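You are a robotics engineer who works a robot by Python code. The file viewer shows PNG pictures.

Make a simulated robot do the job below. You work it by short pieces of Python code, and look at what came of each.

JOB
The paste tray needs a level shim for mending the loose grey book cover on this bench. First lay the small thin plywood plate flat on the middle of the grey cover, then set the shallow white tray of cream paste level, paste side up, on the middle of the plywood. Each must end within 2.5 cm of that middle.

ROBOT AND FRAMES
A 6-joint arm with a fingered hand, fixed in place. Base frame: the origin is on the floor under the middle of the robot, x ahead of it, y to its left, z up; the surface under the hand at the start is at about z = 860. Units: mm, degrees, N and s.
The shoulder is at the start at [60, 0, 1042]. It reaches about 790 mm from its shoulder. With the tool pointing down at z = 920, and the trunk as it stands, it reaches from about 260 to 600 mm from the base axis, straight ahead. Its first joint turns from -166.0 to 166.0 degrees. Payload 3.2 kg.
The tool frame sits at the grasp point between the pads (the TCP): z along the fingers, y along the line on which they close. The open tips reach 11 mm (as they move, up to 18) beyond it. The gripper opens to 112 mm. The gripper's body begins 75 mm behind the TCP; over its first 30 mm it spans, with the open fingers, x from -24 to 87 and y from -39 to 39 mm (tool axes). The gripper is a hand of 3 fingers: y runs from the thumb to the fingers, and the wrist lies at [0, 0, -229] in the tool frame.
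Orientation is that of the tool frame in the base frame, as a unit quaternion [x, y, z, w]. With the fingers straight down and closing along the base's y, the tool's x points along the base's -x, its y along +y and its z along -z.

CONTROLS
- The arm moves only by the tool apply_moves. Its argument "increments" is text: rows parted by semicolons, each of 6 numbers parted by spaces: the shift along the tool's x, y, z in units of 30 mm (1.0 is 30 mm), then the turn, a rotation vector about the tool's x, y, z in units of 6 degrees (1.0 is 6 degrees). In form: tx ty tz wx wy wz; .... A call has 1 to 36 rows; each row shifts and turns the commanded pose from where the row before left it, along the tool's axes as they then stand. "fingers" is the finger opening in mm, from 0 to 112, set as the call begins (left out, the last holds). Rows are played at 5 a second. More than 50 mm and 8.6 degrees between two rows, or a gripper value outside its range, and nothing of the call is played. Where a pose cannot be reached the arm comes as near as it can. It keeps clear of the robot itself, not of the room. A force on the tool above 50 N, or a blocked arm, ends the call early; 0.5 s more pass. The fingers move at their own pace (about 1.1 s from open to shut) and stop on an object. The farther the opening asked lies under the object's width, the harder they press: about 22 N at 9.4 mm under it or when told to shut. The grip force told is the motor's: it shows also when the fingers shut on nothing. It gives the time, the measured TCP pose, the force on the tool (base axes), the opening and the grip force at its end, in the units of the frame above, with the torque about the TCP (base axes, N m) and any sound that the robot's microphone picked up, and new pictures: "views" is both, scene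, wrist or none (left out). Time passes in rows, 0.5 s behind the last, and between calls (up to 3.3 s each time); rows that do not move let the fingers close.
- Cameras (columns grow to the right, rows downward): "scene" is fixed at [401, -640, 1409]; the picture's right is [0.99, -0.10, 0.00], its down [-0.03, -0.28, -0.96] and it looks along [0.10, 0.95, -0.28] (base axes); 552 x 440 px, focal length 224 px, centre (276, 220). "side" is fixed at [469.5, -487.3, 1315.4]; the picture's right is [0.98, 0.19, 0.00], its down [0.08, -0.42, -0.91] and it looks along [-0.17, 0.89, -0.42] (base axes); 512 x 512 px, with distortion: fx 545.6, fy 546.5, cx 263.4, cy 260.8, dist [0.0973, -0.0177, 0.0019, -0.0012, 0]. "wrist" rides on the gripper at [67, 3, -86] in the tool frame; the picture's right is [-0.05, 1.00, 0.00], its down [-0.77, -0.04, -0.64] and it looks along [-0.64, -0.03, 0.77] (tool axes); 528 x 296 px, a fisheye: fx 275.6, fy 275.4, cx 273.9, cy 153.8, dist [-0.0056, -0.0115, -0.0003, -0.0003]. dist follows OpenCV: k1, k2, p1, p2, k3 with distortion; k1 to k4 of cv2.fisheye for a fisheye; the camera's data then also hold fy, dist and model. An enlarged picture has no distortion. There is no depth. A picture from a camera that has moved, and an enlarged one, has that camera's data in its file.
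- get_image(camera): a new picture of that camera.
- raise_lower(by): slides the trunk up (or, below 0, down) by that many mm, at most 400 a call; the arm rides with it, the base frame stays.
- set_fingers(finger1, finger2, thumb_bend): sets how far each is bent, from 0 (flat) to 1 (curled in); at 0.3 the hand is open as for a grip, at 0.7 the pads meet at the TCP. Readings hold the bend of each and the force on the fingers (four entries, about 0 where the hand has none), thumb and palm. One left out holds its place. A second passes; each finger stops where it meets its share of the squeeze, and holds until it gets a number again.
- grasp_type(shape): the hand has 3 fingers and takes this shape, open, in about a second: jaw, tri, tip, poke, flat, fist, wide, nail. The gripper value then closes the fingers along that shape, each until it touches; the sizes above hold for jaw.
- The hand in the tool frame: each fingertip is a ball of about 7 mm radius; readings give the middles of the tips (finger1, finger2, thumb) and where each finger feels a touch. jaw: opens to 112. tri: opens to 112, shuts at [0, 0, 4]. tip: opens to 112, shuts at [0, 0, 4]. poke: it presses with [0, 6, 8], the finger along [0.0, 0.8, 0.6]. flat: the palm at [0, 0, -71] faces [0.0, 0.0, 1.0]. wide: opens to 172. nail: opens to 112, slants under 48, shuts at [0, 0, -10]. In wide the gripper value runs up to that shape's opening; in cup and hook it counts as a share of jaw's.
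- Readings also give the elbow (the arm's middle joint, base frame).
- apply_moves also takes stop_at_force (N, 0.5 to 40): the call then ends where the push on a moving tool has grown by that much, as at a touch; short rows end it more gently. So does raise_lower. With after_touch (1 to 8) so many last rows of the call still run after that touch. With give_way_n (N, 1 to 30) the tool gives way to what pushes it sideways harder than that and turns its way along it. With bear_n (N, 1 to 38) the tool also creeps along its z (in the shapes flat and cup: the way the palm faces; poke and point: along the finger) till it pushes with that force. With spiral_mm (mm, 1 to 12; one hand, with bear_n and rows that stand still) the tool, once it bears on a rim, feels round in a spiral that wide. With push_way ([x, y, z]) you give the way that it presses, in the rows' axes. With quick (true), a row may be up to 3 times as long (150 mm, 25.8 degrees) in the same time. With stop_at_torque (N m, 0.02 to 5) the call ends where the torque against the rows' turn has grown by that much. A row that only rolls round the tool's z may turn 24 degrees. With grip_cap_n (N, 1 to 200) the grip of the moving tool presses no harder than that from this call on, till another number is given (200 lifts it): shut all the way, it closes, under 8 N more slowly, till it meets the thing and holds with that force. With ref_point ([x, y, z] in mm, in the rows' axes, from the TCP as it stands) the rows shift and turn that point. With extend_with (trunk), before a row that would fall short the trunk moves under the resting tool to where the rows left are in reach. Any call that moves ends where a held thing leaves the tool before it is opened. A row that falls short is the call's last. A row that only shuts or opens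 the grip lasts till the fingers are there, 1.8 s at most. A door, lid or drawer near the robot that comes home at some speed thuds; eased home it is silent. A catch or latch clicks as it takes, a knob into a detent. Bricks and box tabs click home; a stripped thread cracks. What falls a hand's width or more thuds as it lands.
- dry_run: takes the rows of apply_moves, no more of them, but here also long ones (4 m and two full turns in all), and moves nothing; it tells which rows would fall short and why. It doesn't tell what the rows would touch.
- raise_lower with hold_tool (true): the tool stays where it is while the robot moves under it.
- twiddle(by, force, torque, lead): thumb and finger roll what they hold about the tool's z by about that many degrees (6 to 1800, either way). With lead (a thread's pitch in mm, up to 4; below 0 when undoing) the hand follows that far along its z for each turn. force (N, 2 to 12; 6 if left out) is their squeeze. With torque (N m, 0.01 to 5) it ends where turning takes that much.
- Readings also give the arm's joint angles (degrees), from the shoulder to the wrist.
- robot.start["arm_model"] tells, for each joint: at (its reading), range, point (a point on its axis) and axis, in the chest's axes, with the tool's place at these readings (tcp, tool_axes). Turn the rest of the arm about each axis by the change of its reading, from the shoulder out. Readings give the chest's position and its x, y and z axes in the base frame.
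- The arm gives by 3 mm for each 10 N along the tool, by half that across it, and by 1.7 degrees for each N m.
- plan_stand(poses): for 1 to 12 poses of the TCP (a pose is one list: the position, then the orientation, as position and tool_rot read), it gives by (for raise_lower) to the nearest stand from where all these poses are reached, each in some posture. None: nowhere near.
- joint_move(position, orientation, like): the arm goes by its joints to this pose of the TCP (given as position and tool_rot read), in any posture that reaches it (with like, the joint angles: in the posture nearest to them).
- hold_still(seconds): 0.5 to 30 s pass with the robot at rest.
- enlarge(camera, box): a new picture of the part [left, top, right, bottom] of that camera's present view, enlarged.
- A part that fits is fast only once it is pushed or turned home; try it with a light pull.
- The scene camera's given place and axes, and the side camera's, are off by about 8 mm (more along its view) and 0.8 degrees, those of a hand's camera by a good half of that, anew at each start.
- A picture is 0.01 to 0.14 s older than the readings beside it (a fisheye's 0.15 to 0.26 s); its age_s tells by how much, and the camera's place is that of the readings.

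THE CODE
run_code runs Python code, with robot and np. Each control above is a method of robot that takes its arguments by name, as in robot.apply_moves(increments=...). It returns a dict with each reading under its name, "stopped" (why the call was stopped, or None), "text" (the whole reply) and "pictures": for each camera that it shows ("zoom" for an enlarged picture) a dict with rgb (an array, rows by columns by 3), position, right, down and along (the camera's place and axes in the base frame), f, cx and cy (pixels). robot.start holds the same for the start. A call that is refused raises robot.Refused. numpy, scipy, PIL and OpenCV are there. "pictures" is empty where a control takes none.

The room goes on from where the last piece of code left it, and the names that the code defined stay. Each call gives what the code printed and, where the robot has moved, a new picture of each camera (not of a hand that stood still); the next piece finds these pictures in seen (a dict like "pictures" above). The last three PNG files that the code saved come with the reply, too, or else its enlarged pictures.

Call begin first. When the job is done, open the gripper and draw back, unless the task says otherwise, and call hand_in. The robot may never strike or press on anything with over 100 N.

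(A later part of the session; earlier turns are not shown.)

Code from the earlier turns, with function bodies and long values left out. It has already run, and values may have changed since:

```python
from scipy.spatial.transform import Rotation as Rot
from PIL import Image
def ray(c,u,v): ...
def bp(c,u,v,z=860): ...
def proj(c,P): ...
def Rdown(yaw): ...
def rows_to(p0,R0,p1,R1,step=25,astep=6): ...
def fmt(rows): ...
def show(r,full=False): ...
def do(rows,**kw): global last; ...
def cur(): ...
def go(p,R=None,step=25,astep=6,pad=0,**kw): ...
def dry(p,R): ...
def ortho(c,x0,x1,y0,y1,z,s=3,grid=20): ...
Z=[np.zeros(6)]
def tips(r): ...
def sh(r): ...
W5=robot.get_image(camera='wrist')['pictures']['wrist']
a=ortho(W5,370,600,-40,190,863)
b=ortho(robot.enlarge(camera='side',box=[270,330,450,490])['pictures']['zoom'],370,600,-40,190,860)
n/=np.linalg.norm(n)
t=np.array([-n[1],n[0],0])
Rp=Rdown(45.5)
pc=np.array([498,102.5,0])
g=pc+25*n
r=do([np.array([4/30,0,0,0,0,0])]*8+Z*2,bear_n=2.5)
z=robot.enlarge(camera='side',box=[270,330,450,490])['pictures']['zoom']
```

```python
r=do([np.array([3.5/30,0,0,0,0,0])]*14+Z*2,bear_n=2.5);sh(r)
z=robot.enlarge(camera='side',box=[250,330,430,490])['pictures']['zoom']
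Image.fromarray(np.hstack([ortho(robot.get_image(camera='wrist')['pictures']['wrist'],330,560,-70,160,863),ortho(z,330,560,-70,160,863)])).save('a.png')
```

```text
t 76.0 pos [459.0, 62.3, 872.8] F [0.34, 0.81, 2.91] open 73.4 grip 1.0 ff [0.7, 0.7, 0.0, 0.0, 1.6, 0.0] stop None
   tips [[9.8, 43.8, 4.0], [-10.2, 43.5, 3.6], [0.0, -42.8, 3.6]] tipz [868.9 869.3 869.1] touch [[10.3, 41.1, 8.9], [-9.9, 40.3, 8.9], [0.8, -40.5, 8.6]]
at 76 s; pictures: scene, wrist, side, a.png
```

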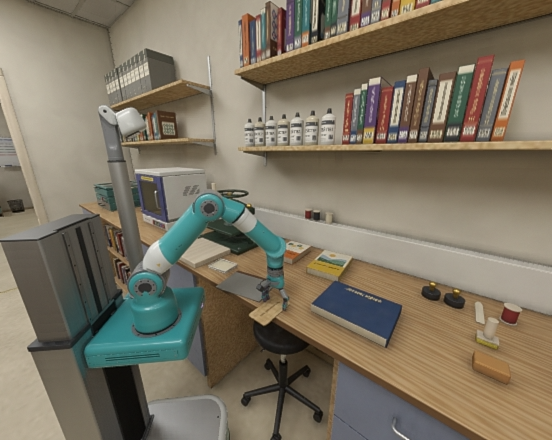

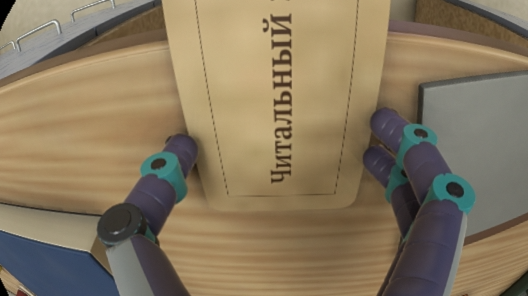

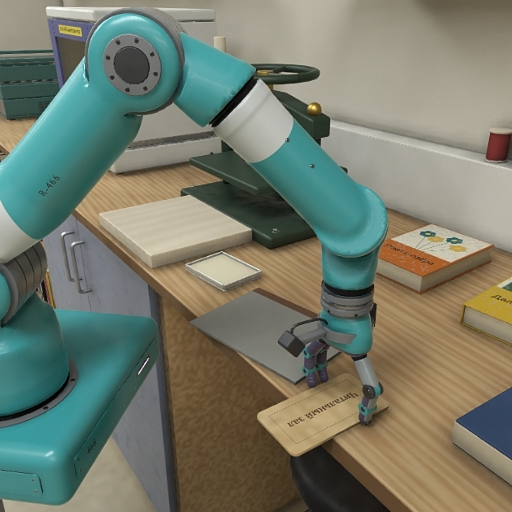

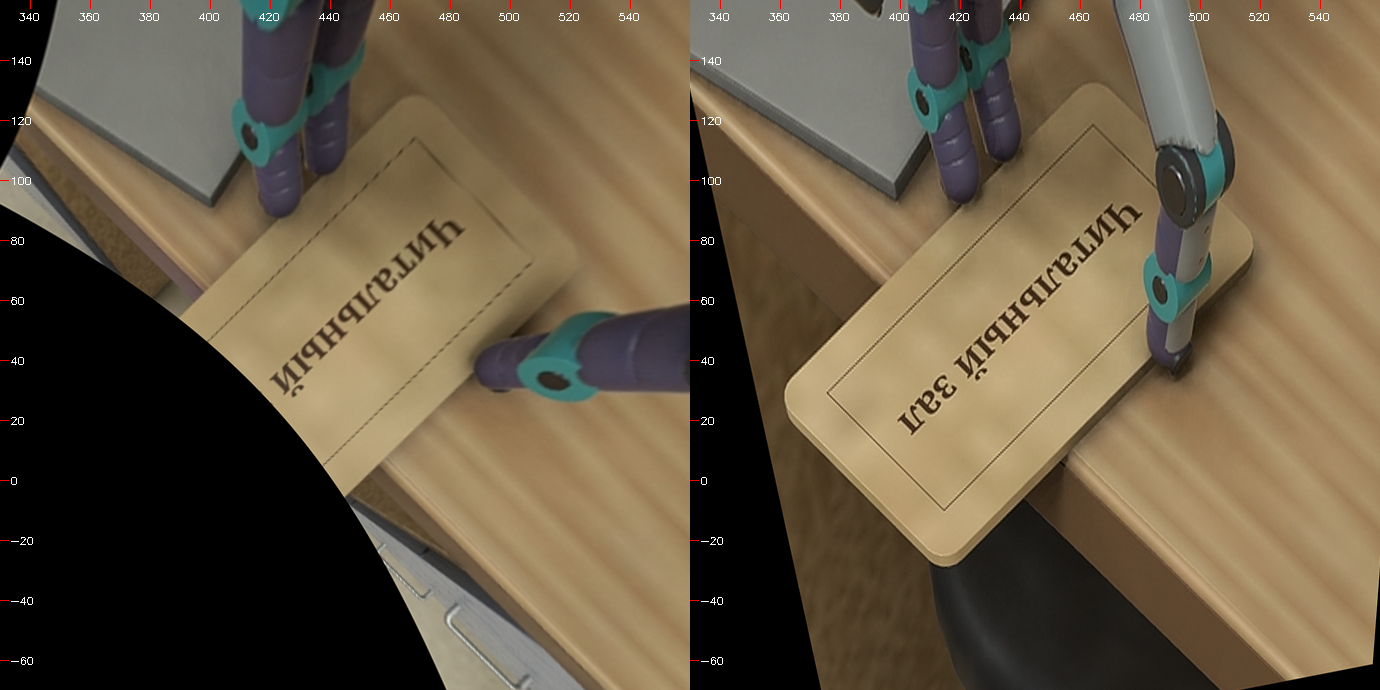

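```python
r=do([np.array([0,0,-1.5/30,0,0,0])]*2+Z*1,fingers=80);sh(r)
r=go(cur()[0]+[0,0,16],Rp,step=6,pad=1);sh(r)
g=301.5*n-282.6*t
print(g)
r=go(g+[0,0,890],Rp,step=12,pad=1)
r=do(Z*3,fingers=96)
r=go(g+[0,0,880],Rp,step=5,pad=3);sh(r)
z=robot.enlarge(camera='side',box=[240,350,390,480])['pictures']['zoom']
Image.fromarray(np.hstack([ortho(robot.get_image(camera='wrist')['pictures']['wrist'],330,560,-70,160,863),ortho(z,330,560,-70,160,863)])).save('a.png')
```

```text
t 76.9 pos [459.0, 63.1, 876.0] F [0.3, -0.3, -0.7] open 78.4 grip 0.2 ff [0.0, 0.0, 0.0, 0.1, 0.0, 0.1] stop None
   tips [[9.9, 46.7, 3.4], [-9.6, 46.3, 4.3], [-0.3, -46.4, 3.5]] tipz [872.6 871.7 872.5] touch None
t 77.9 pos [459.2, 62.3, 891.2] F [-0.1, 1.2, 0.1] open 78.7 grip 0.0 ff [0.0, 0.0, 0.1, 0.1, 0.0, 0.0] stop None
   tips [[9.9, 46.7, 3.4], [-9.6, 46.3, 4.3], [-0.3, -46.4, 3.5]] tipz [887.7 886.9 887.7] touch None
[412.9  17.5   0. ]
t 81.9 pos [413.0, 18.1, 879.8] F [0.22, -0.08, -0.04] open 95.4 grip 0.1 ff [0.0, 0.0, 0.0, 0.0, 0.1, 0.0] stop None
   tips [[10.1, 55.3, 4.1], [-10.6, 53.7, 4.8], [0.0, -55.0, 3.6]] tipz [875.4 874.7 876.5] touch None
at 82 s; pictures: scene, wrist, side, a.png
```

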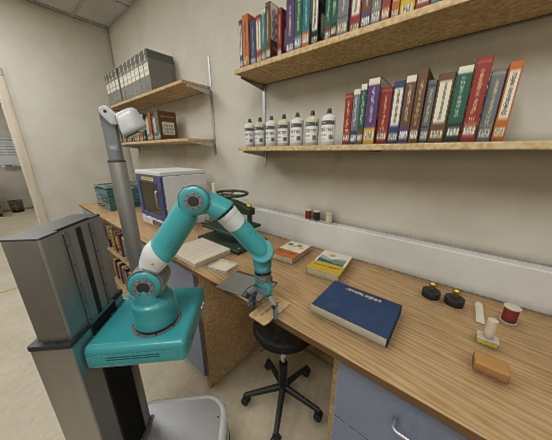

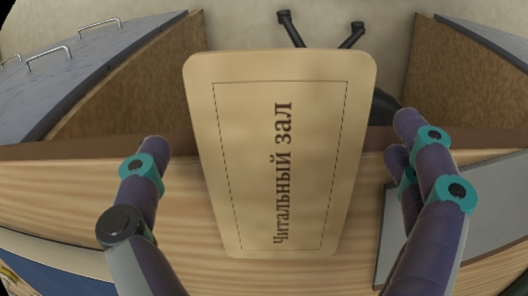

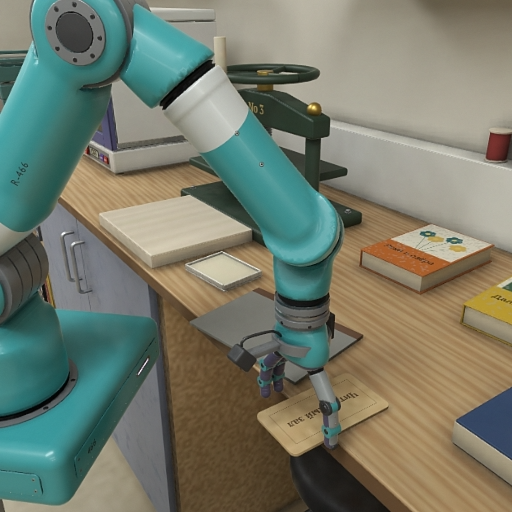

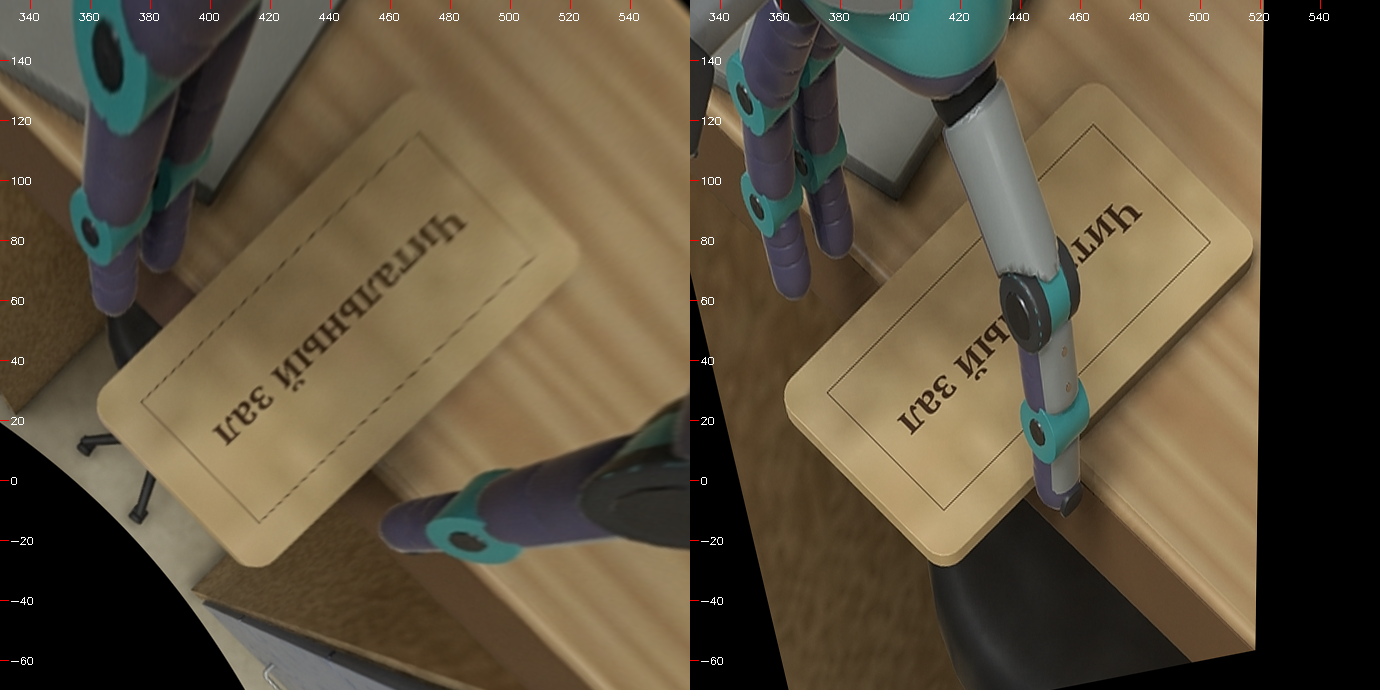

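```python
Rp=Rdown(45.2)
g=301.5*n-282.2*t
r=go(g+[0,0,864],Rp,step=3,stop_at_force=2.5,pad=2);sh(r)
if not r['stopped']:
    r=do(Z*3,fingers=86);sh(r)
    r=do(Z*3,fingers=81);sh(r)
    r=do(Z*3,fingers=77);sh(r)
z=robot.enlarge(camera='side',box=[250,370,360,480])['pictures']['zoom']
```

```text
t 83.7 pos [413.1, 17.5, 865.0] F [-0.15, -0.11, -0.07] open 95.4 grip 0.2 ff [0.0, 0.0, 0.0, 0.1, 0.0, 0.1] stop None
   tips [[10.1, 55.3, 4.1], [-10.6, 53.7, 4.8], [0.0, -55.0, 3.6]] tipz [861.4 860.6 861. ] touch None
t 84.9 pos [413.1, 17.5, 865.1] F [-0.07, -0.2, 0.11] open 86.5 grip 0.1 ff [0.0, 0.0, 0.0, 0.0, 0.0, 0.0] stop None
   tips [[9.7, 49.8, 4.9], [-10.5, 49.6, 5.0], [-0.3, -51.2, 4.2]] tipz [860.6 860.5 860.5] touch None
t 86.4 pos [413.1, 17.5, 865.0] F [0.24, 0.04, -0.18] open 77.7 grip 0.8 ff [0.8, 0.6, 0.1, 0.1, 1.3, 0.1] stop None
   tips [[10.3, 45.8, 3.8], [-10.2, 46.0, 4.3], [-0.6, -46.4, 4.2]] tipz [861.6 861.  860.4] touch [[9.7, 40.2, 4.8], [-9.4, 39.9, 3.8], [0.6, -40.7, 4.2]]
t 87.2 pos [413.1, 17.5, 865.0] F [-0.19, 0.11, -0.23] open 77.8 grip 0.1 ff [0.5, 0.6, 0.0, 0.0, 0.9, 0.0] stop None
   tips [[10.3, 45.8, 3.8], [-10.2, 46.0, 4.3], [0.2, -47.4, 3.8]] tipz [861.6 861.  860.8] touch [[9.9, 39.3, 4.8], [-10.1, 41.1, 3.8], [-0.2, -39.9, 4.2]]
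at 87 s; pictures: scene, wrist, side, 139_zoom.png
```

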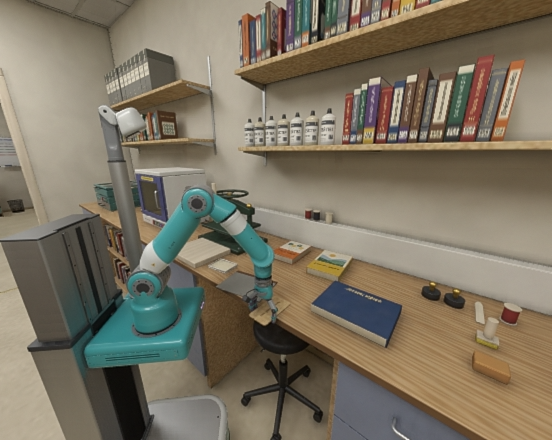

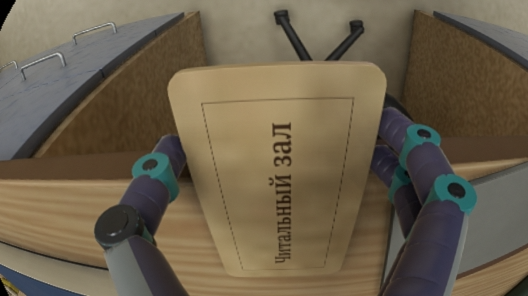

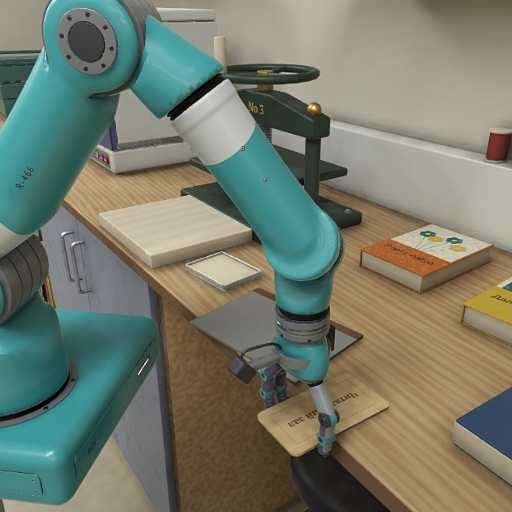

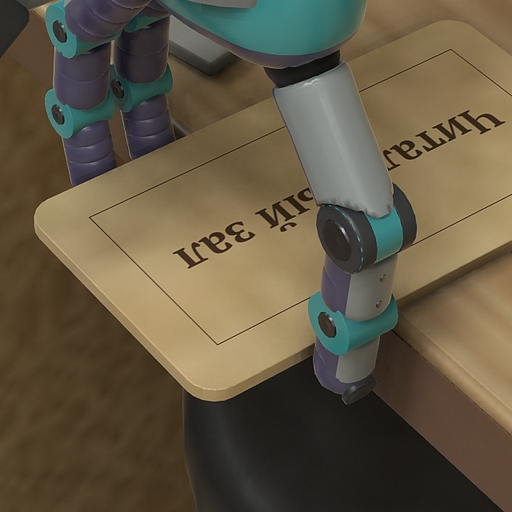

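```python
r=do(Z*5,fingers=73,grip_cap_n=10);sh(r)
if r['grasp_force']<5:
    r=do(Z*5,fingers=69.5);sh(r)
z=robot.enlarge(camera='side',box=[250,370,360,480])['pictures']['zoom']
```

```text
t 88.9 pos [413.1, 17.5, 865.0] F [0.09, -0.25, 0.22] open 74.5 grip 5.2 ff [3.0, 3.0, 0.0, 0.0, 6.0, 0.0] stop None
   tips [[9.8, 45.0, 4.6], [-10.1, 44.2, 3.7], [-0.2, -45.9, 3.0]] tipz [860.8 861.6 861.6] touch [[10.1, 39.9, 3.8], [-10.3, 40.4, 3.7], [0.5, -40.1, 2.8]]
at 89 s; pictures: scene, wrist, side, 142_zoom.png
```

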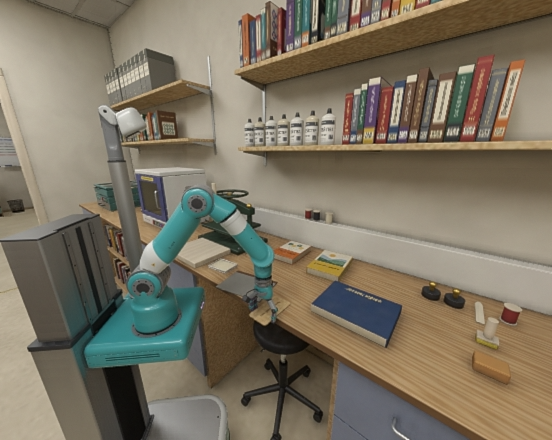

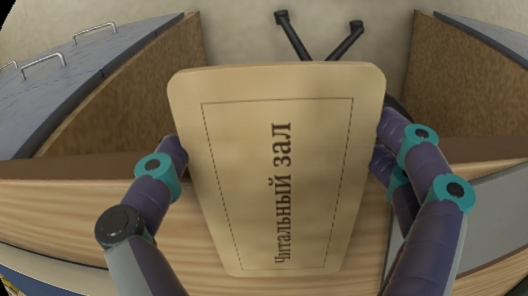

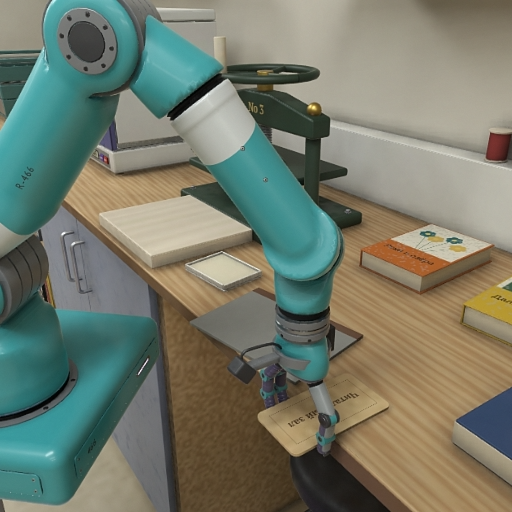

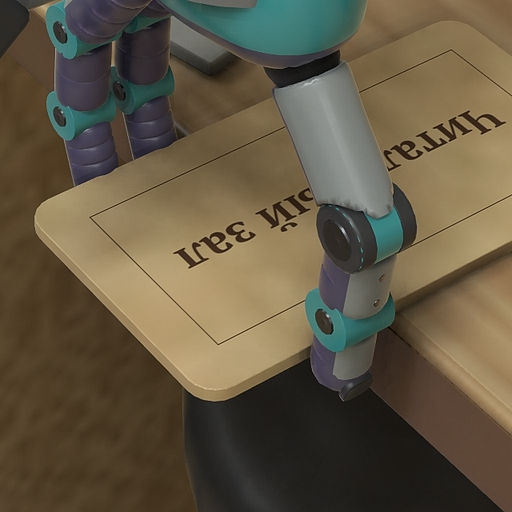

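```python
r=do([np.array([0,0,-2/30,0,0,0])]*7+Z*2);sh(r)
z=robot.enlarge(camera='side',box=[250,350,400,480])['pictures']['zoom']
```

```text
t 91.2 pos [412.0, 17.7, 878.9] F [0.11, 0.33, 0.08] open 74.9 grip 4.8 ff [3.0, 3.0, 0.0, 0.1, 6.0, 0.0] stop None
   tips [[9.8, 45.0, 4.6], [-10.1, 44.5, 3.5], [-0.2, -45.9, 3.0]] tipz [874.7 875.7 875.5] touch [[9.7, 39.7, 4.2], [-10.3, 39.4, 4.1], [0.2, -40.5, 3.0]]
at 91 s; pictures: scene, wrist, side, 145_zoom.png
```

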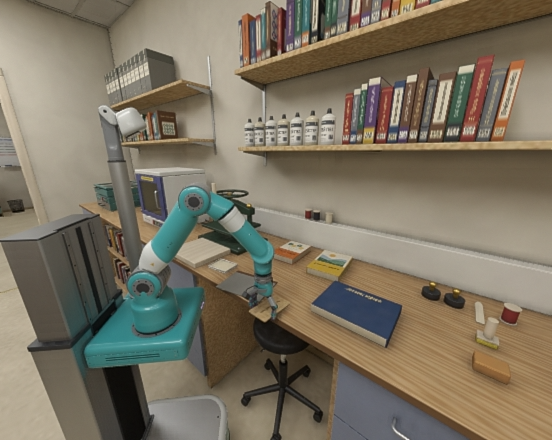

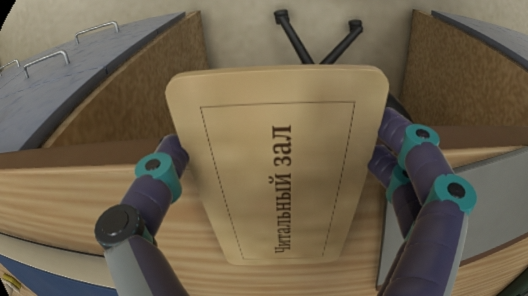

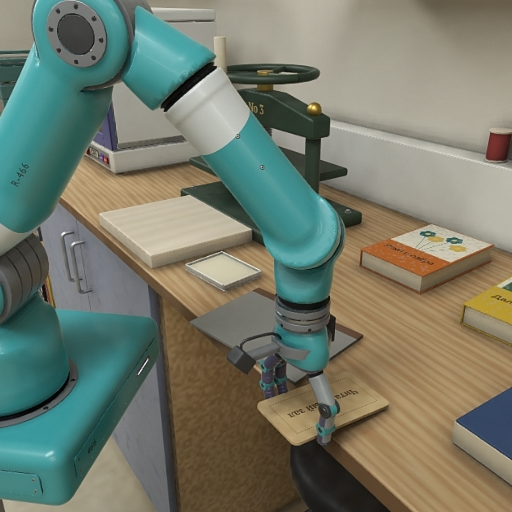

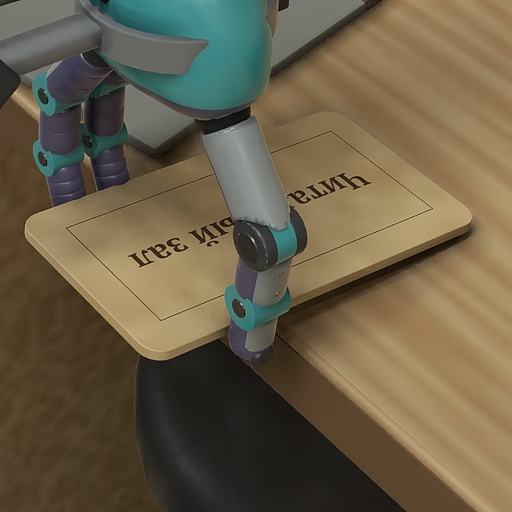

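```python
r=do(Z*4,fingers=69,grip_cap_n=12);sh(r)
def plate_pose(c,px):
    obj=np.array([[-63.5,28,0],[-63.5,-28,0],[63.5,-28,0],[63.5,28,0]],float)
    from scipy.optimize import least_squares
    def f(x): return (proj(c,Rot.from_euler('ZYX',x[3:],degrees=True).apply(obj)+x[:3])-np.array(px)).ravel()
    s=least_squares(f,[440,50,870,45,0,0]); return s.x,np.abs(s.fun).max()
print(plate_pose(z,[(66,227),(161,321),(432,208),(333,130)]))
r=go(cur()[0]+10*n+[0,0,8],None,step=2.5,pad=2);sh(r)
z=robot.enlarge(camera='side',box=[250,350,400,480])['pictures']['zoom']
```

```text
t 92.2 pos [412.0, 17.7, 878.9] F [0.14, -0.26, -0.44] open 74.4 grip 11.4 ff [5.9, 5.7, 0.1, 0.0, 11.7, 0.0] stop None
   tips [[10.1, 44.1, 3.9], [-10.0, 44.2, 5.0], [-0.4, -44.2, 3.6]] tipz [875.4 874.2 875. ] touch [[10.5, 40.1, 3.5], [-9.7, 40.2, 5.3], [0.2, -39.5, 3.0]]
(array([439.5,  62.3, 865.7,  44.7,   4.6,   0.7]), np.float64(0.856512961813678))
t 93.9 pos [418.9, 24.4, 885.2] F [0.3, 0.27, -0.35] open 74.4 grip 11.8 ff [5.3, 6.0, 0.0, 0.0, 11.5, 0.0] stop None
   tips [[10.1, 44.1, 3.9], [-10.0, 44.2, 5.0], [-0.4, -44.2, 3.6]] tipz [881.7 880.5 881.3] touch [[8.7, 39.9, 2.3], [-10.1, 41.1, 5.8], [0.2, -40.0, 2.5]]
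at 94 s; pictures: scene, wrist, side, 149_zoom.png
```

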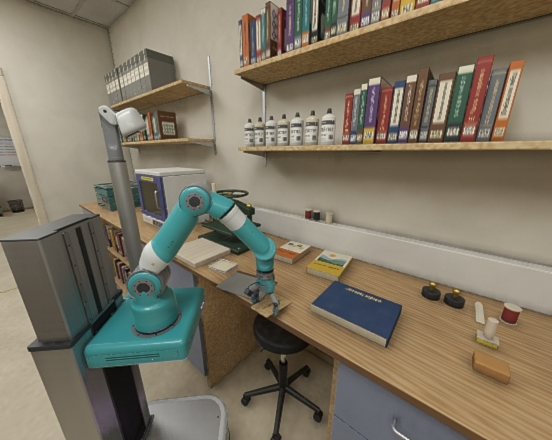

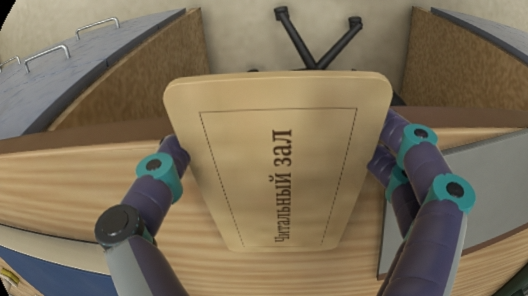

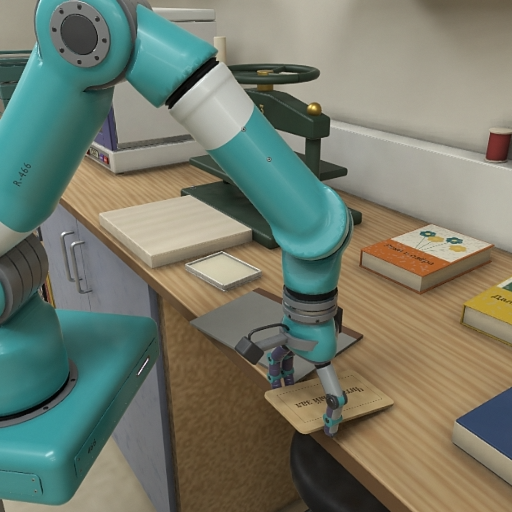

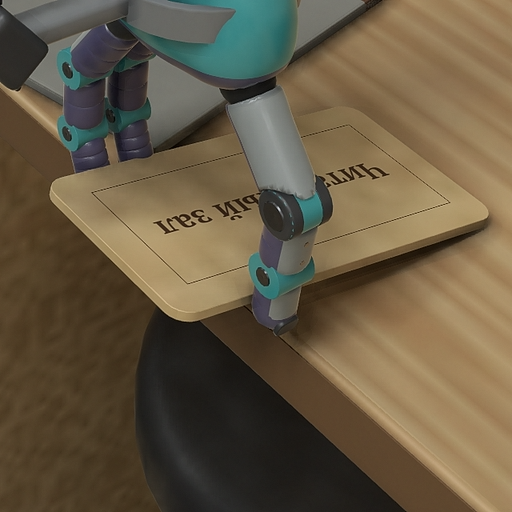

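```python
print(plate_pose(z,[(91,192),(187,284),(450,203),(351,124)]))
Wn=robot.get_image(camera='wrist')['pictures']['wrist']
zw=robot.enlarge(camera='wrist',box=[140,50,420,270])['pictures']['zoom']
Image.fromarray(zw['rgb']).resize((zw['rgb'].shape[1]*2,zw['rgb'].shape[0]*2),Image.LANCZOS).save('a.png')
zs=robot.enlarge(camera='side',box=[330,370,410,440])['pictures']['zoom']
Image.fromarray(zs['rgb']).save('b.png')
print(zw['rgb'].shape)
```

```text
(array([446.6,  68.8, 870.8,  44.6,  10. ,   1.1]), np.float64(0.7927526755657368))
(528, 528, 3)
at 94 s; pictures: a.png, b.png
```

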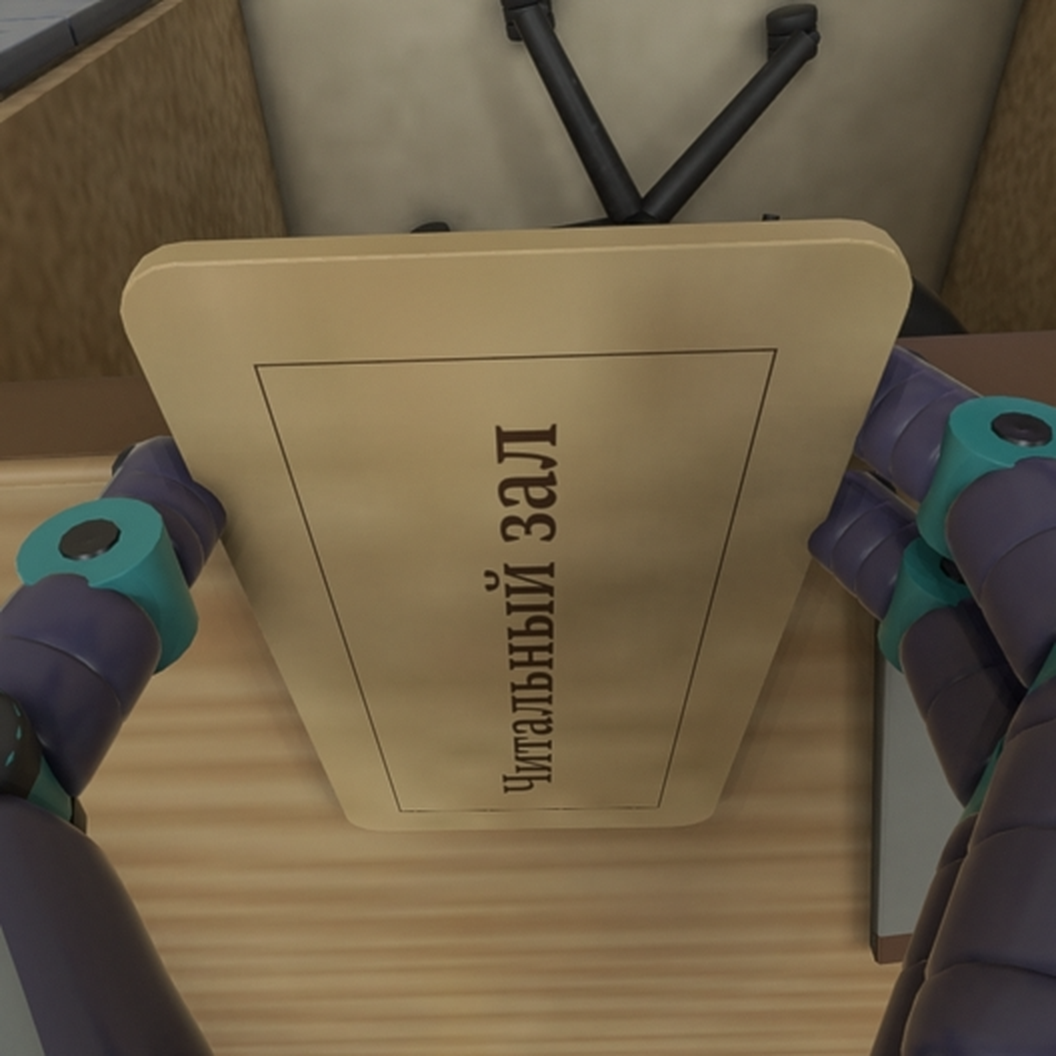

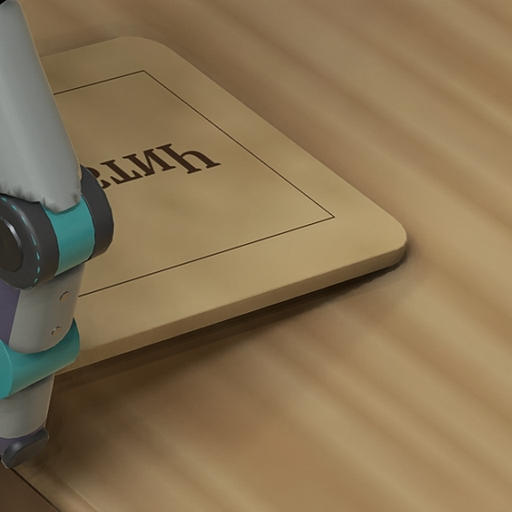

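```python
g=297.5*n-282.2*t
r=go(g+[0,0,882],Rp,step=3);sh(r)
r=go(g+[0,0,865.5],Rp,step=2,pad=2);sh(r)
z=robot.enlarge(camera='side',box=[240,350,390,480])['pictures']['zoom']
Image.fromarray(np.hstack([ortho(robot.get_image(camera='wrist')['pictures']['wrist'],330,560,-70,160,863.5),ortho(z,330,560,-70,160,863.5)])).save('a.png')
```

```text
t 95.3 pos [411.0, 14.3, 883.1] F [0.3, -0.2, 0.3] open 74.0 grip 12.5 ff [5.5, 5.9, 0.1, 0.1, 11.6, 0.0] stop None
   tips [[10.1, 44.1, 3.9], [-10.0, 44.2, 5.0], [-0.4, -44.2, 3.6]] tipz [879.2 878.2 879.4] touch [[8.3, 40.2, 1.9], [-10.0, 39.9, 4.8], [0.2, -39.6, 3.2]]
t 98.0 pos [410.1, 15.6, 864.7] F [0.51, 0.03, -0.01] open 68.2 grip 0.8 ff [0.8, 0.2, 0.1, 0.1, 1.3, 0.0] stop None
   tips [[9.9, 40.9, 4.2], [-10.1, 40.9, 4.0], [0.5, -41.8, 3.8]] tipz [860.3 860.5 861.1] touch [[10.1, 42.4, -17.1], [-9.4, 42.0, -16.8], [0.6, -35.3, 1.3]]
at 98 s; pictures: scene, wrist, side, a.png
```

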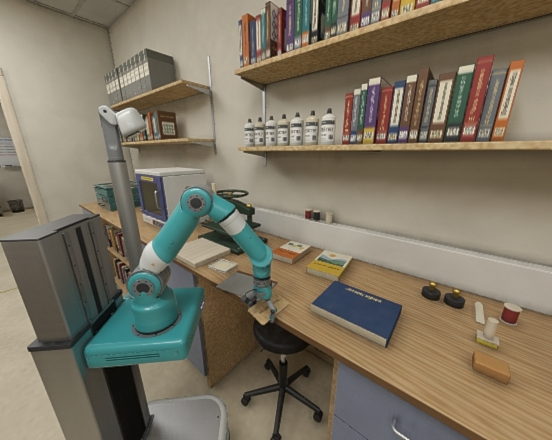

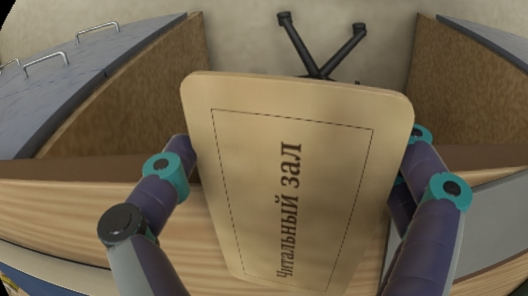

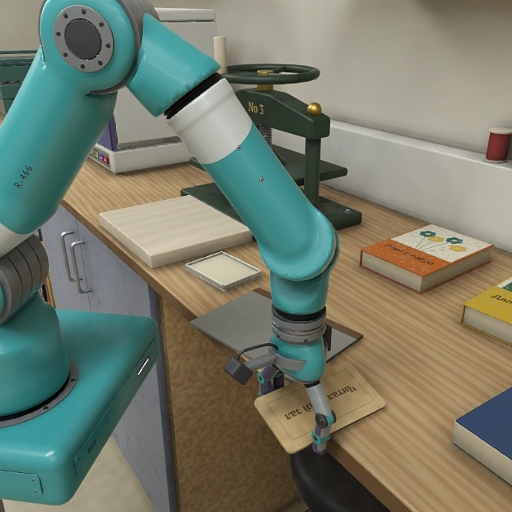

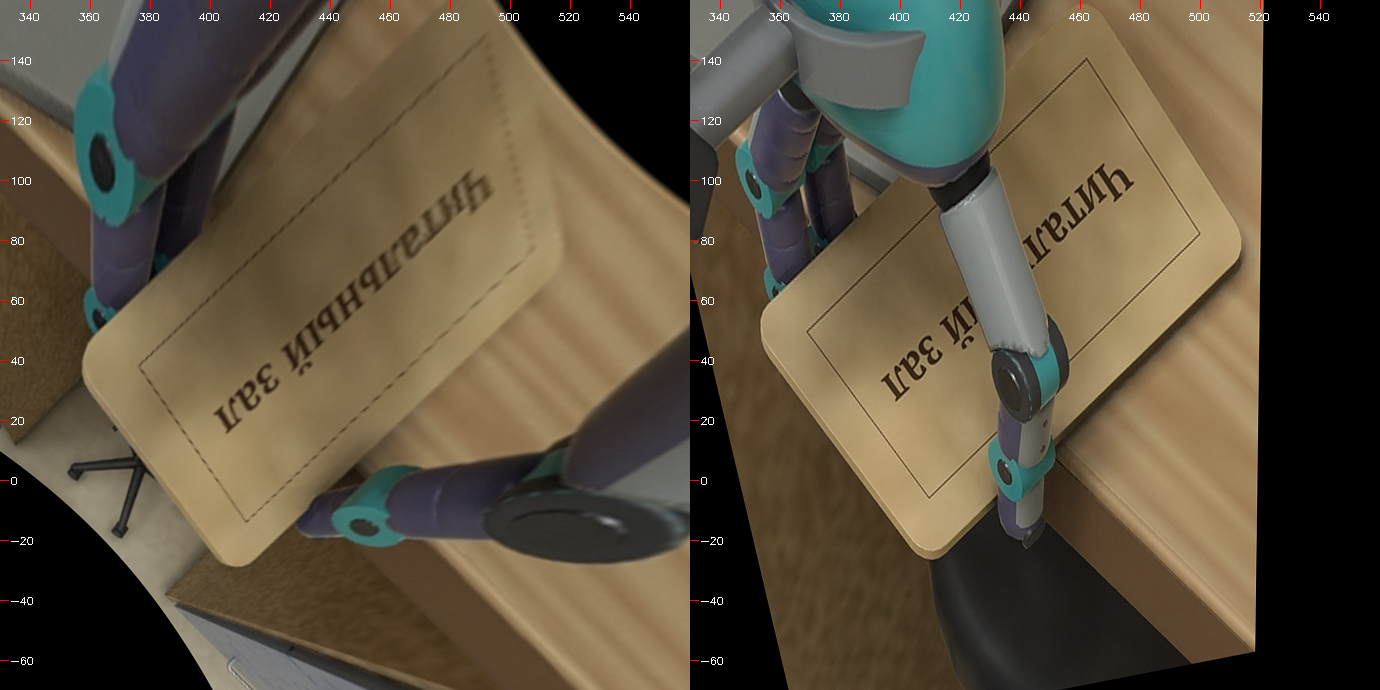

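```python
def inv_ortho(c,pts,x0,y1,z,s=3): return proj(c,np.array([[x0+u/s,y1-v/s,z] for u,v in pts]))
Wn=robot.get_image(camera='wrist')['pictures']['wrist']
pw=inv_ortho(Wn,[(139,366),(246,522),(536,255),(484,35)],330,160,863.5)
x,e=plate_pose(Wn,pw);print(x,e,x[:3]@n,x[:3]@t)
ps=inv_ortho(z,[(807-690,332),(929-690,498),(1200-690,233),(1087-690,58)],330,160,863.5)
x,e=plate_pose(z,ps);print(x,e,x[:3]@n,x[:3]@t)
```

```text
[437.8  48.5 873.7  43.2  -0.1  14.3] 1.6370479227492751 341.16186633057737 -278.64528084507043
[435.8  61.5 867.2  44.2  -0.2  14.8] 0.08335461956016843 349.0328535335724 -268.1430921862765
at 98 s; pictures: none, as the robot has not moved
```

```python
for f in [72.5,76,79.5,83,87]:
    r=do(Z*3,fingers=f,grip_cap_n=6);sh(r)
z=robot.enlarge(camera='side',box=[240,350,390,480])['pictures']['zoom']
Image.fromarray(np.hstack([ortho(robot.get_image(camera='wrist')['pictures']['wrist'],330,560,-70,160,863.5),ortho(z,330,560,-70,160,863.5)])).save('a.png')
```

```text
t 98.7 pos [410.1, 15.6, 864.7] F [0.2, -0.02, -0.2] open 71.1 grip 0.1 ff [0.1, 0.1, 0.0, 0.0, 0.1, 0.0] stop None
   tips [[10.2, 43.3, 4.1], [-9.3, 43.6, 4.7], [-0.4, -44.6, 3.2]] tipz [860.4 859.7 861.7] touch None
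t 99.7 pos [410.1, 15.6, 864.7] F [-0.09, 0.06, -0.39] open 74.7 grip 0.1 ff [0.1, 0.2, 0.0, 0.1, 0.0, 0.0] stop None
   tips [[10.4, 44.4, 3.8], [-9.9, 44.2, 4.0], [0.2, -46.1, 4.7]] tipz [860.7 860.4 860.3] touch None
t 100.7 pos [410.1, 15.6, 864.7] F [-0.13, -0.05, -0.47] open 78.0 grip 0.0 ff [0.1, 0.1, 0.0, 0.0, 0.1, 0.0] stop None
   tips [[9.3, 45.4, 5.2], [-9.8, 45.4, 4.0], [-0.2, -48.1, 4.0]] tipz [859.3 860.4 861. ] touch None
t 101.7 pos [410.1, 15.6, 864.8] F [0.26, 0.09, -0.04] open 82.2 grip 0.1 ff [0.0, 0.0, 0.0, 0.1, 0.1, 0.0] stop None
   tips [[10.4, 47.6, 4.7], [-9.7, 47.8, 4.3], [0.6, -48.8, 3.5]] tipz [859.9 860.2 861.6] touch None
t 102.7 pos [410.1, 15.6, 864.8] F [-0.23, 0.17, 0.03] open 85.5 grip 0.0 ff [0.0, 0.1, 0.1, 0.1, 0.0, 0.0] stop None
   tips [[10.3, 49.0, 4.9], [-10.0, 49.1, 3.9], [0.5, -51.0, 4.1]] tipz [859.7 860.6 861. ] touch None
at 103 s; pictures: scene, wrist, side, a.png
```

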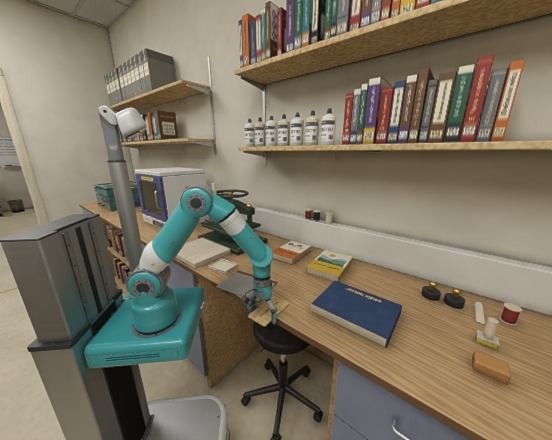

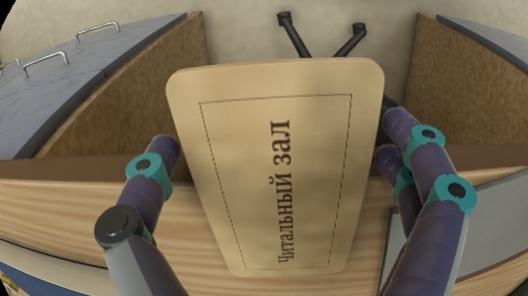

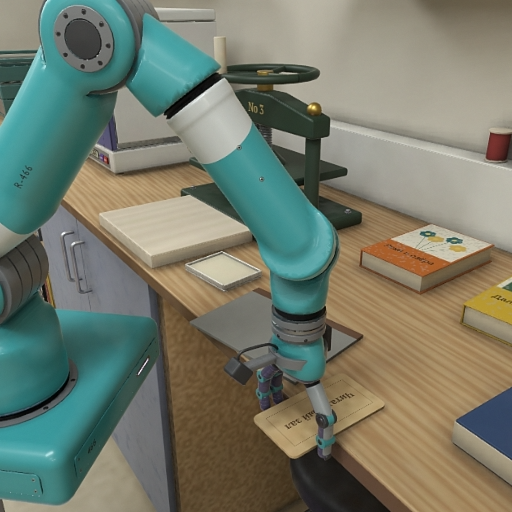

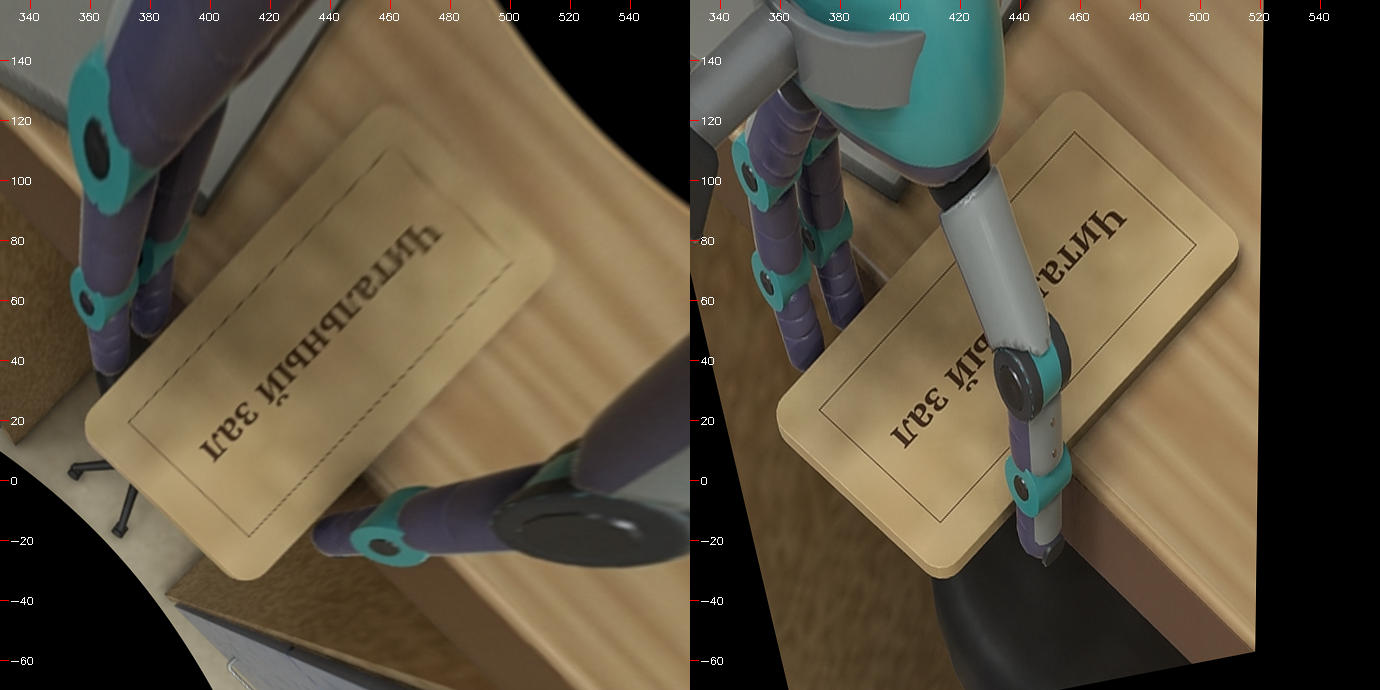

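```python
Rp=Rdown(46.8)
g=303.3*n-281.7*t
r=do(Z*2,fingers=90)
r=go(g+[0,0,864.8],Rp,step=2,stop_at_force=2.5,pad=2);sh(r)
r=do(Z*3,fingers=82);sh(r)
r=do(Z*3,fingers=77.5);sh(r)
r=do(Z*4,fingers=73.5,grip_cap_n=6);sh(r)
z=robot.enlarge(camera='side',box=[250,370,360,480])['pictures']['zoom']
def path_rows(poses):
    p0,R0=cur();rows=[]
    for p,R in poses:
        rows.append(np.r_[R0.inv().apply(p-p0)/30,np.degrees((R0.inv()*R).as_rotvec())/6]);p0,R0=p,R
    return rows
def u(a): return np.array([np.cos(np.radians(a)),np.sin(np.radians(a)),0])
p0=cur()[0];L=35.5+75
F0=p0+L*u(46.8);F0[2]=0
CC=np.array([350.5,214,0]);F2=CC+75*u(-33)
F1=F0+20*n
poses=[(p0+[0,0,5],Rp),(p0+[0,0,14]+2*n,Rp),(p0+[0,0,20]+12*n,Rp)]
N=13
for i in range(1,N+1):
    a=46.8+(-33-46.8)*min(1,i/10)
    s=np.clip((i-6)/(N-6),0,1);s=s*s*(3-2*s)*0.5+0.5*s
    F=F1+(F2-F1)*s
    poses.append((F-L*u(a)+[0,0,888],Rdown(a)))
rows=path_rows(poses)
for p,R in poses: print(p,p@n)
print(robot.dry_run(increments=fmt(rows))['text'])
```

```text
t 104.7 pos [413.2, 19.6, 865.3] F [-0.12, 0.16, -0.01] open 89.0 grip 0.1 ff [0.0, 0.0, 0.1, 0.0, 0.1, 0.0] stop None
   tips [[9.5, 51.2, 5.0], [-10.0, 51.8, 5.4], [0.2, -52.4, 4.0]] tipz [860.3 859.9 861.3] touch None
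t 106.2 pos [413.2, 19.6, 865.3] F [0.01, -0.05, 0.02] open 81.6 grip 0.1 ff [0.0, 0.0, 0.0, 0.0, 0.1, 0.0] stop None
   tips [[9.5, 47.2, 5.2], [-10.0, 47.9, 4.6], [-0.2, -49.4, 4.0]] tipz [860.1 860.7 861.3] touch None
t 107.7 pos [413.2, 19.6, 865.3] F [-0.19, -0.11, 0.15] open 77.5 grip 1.0 ff [0.8, 1.0, 0.1, 0.0, 1.7, 0.0] stop None
   tips [[9.4, 46.3, 4.4], [-9.2, 45.8, 4.3], [0.3, -46.2, 4.2]] tipz [860.9 861.  861.1] touch [[9.1, 40.4, 3.9], [-9.7, 39.5, 3.3], [-0.1, -40.3, 3.4]]
t 108.7 pos [413.2, 19.6, 865.3] F [-0.13, -0.04, 0.1] open 75.6 grip 5.9 ff [3.0, 3.0, 0.1, 0.0, 5.9, 0.0] stop None
   tips [[9.9, 45.7, 3.2], [-9.3, 45.2, 4.2], [0.1, -44.7, 2.8]] tipz [862.1 861.1 862.5] touch [[10.5, 39.8, 4.8], [-9.5, 40.0, 4.5], [-0.5, -39.7, 2.9]]
[413.2  19.6 870.3] 303.26533464188066
[414.6  21.  879.3] 305.26533464188066
[421.6  28.2 885.3] 315.26533464188066
[416.8  45.2 888. ] 324.005076026845
[408.   57.8 888. ] 326.87002950738554
[401.   71.5 888. ] 331.80471003933087
[396.   86.1 888. ] 338.7135485430622
[393.1 101.2 888. ] 347.46274277286915
[392.4 116.5 888. ] 357.8828486412294
[384.9 137.7 888. ] 367.7214710590548
[375.6 161.  888. ] 377.89427211293327
[365.9 185.3 888. ] 388.5088718764414
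[357.5 209.2 888. ] 399.6538218086601
[342.4 219.1 888. ] 396.1557552296032
[329.6 227.5 888. ] 393.20049208522755
[320.7 233.3 888. ] 391.1499013319873
every row is in reach
fingertips at the last pose, as now bent (base frame): [[337.0, 276.0, 883.0], [354.0, 265.0, 883.0], [296.0, 195.0, 885.0]]
at 109 s; pictures: scene, wrist, side, 173_zoom.png
```

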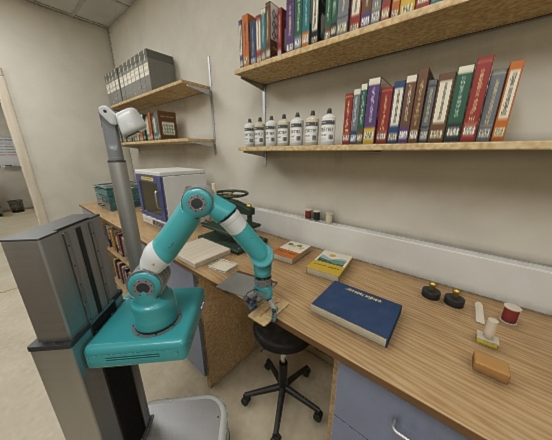

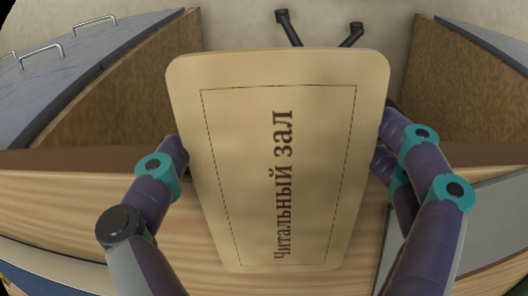

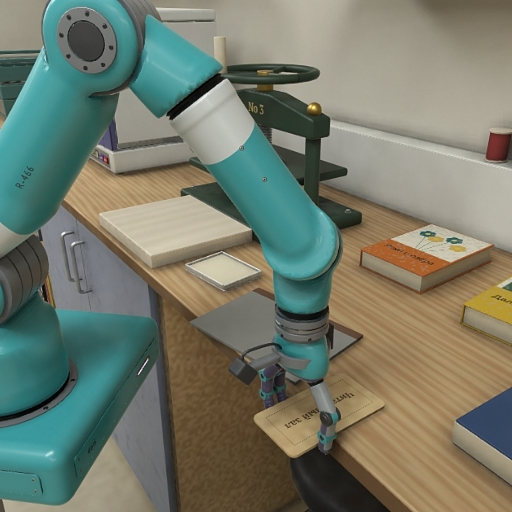

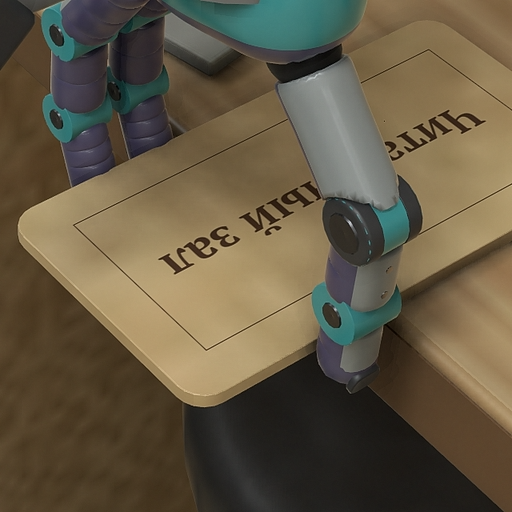

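```python
Rc=Rdown(-33)
pe=poses[-1][0].copy()
rows=path_rows(poses+[(pe-[0,0,4],Rc),(pe-[0,0,7],Rc)])
r=do(rows);sh(r)
z=robot.enlarge(camera='side',box=[180,260,380,400])['pictures']['zoom']
```

```text
t 112.7 pos [321.2, 232.0, 879.5] F [0.3, -0.1, -0.5] open 75.6 grip 5.7 ff [2.7, 2.8, 0.0, 0.0, 5.7, 0.0] stop None
   tips [[9.9, 45.7, 3.2], [-9.3, 45.2, 4.2], [0.2, -44.5, 4.5]] tipz [876.1 875.1 875.2] touch [[9.6, 40.7, 3.0], [-9.2, 40.1, 3.6], [-0.4, -40.2, 4.4]]
at 113 s; pictures: scene, wrist, side, 177_zoom.png
```

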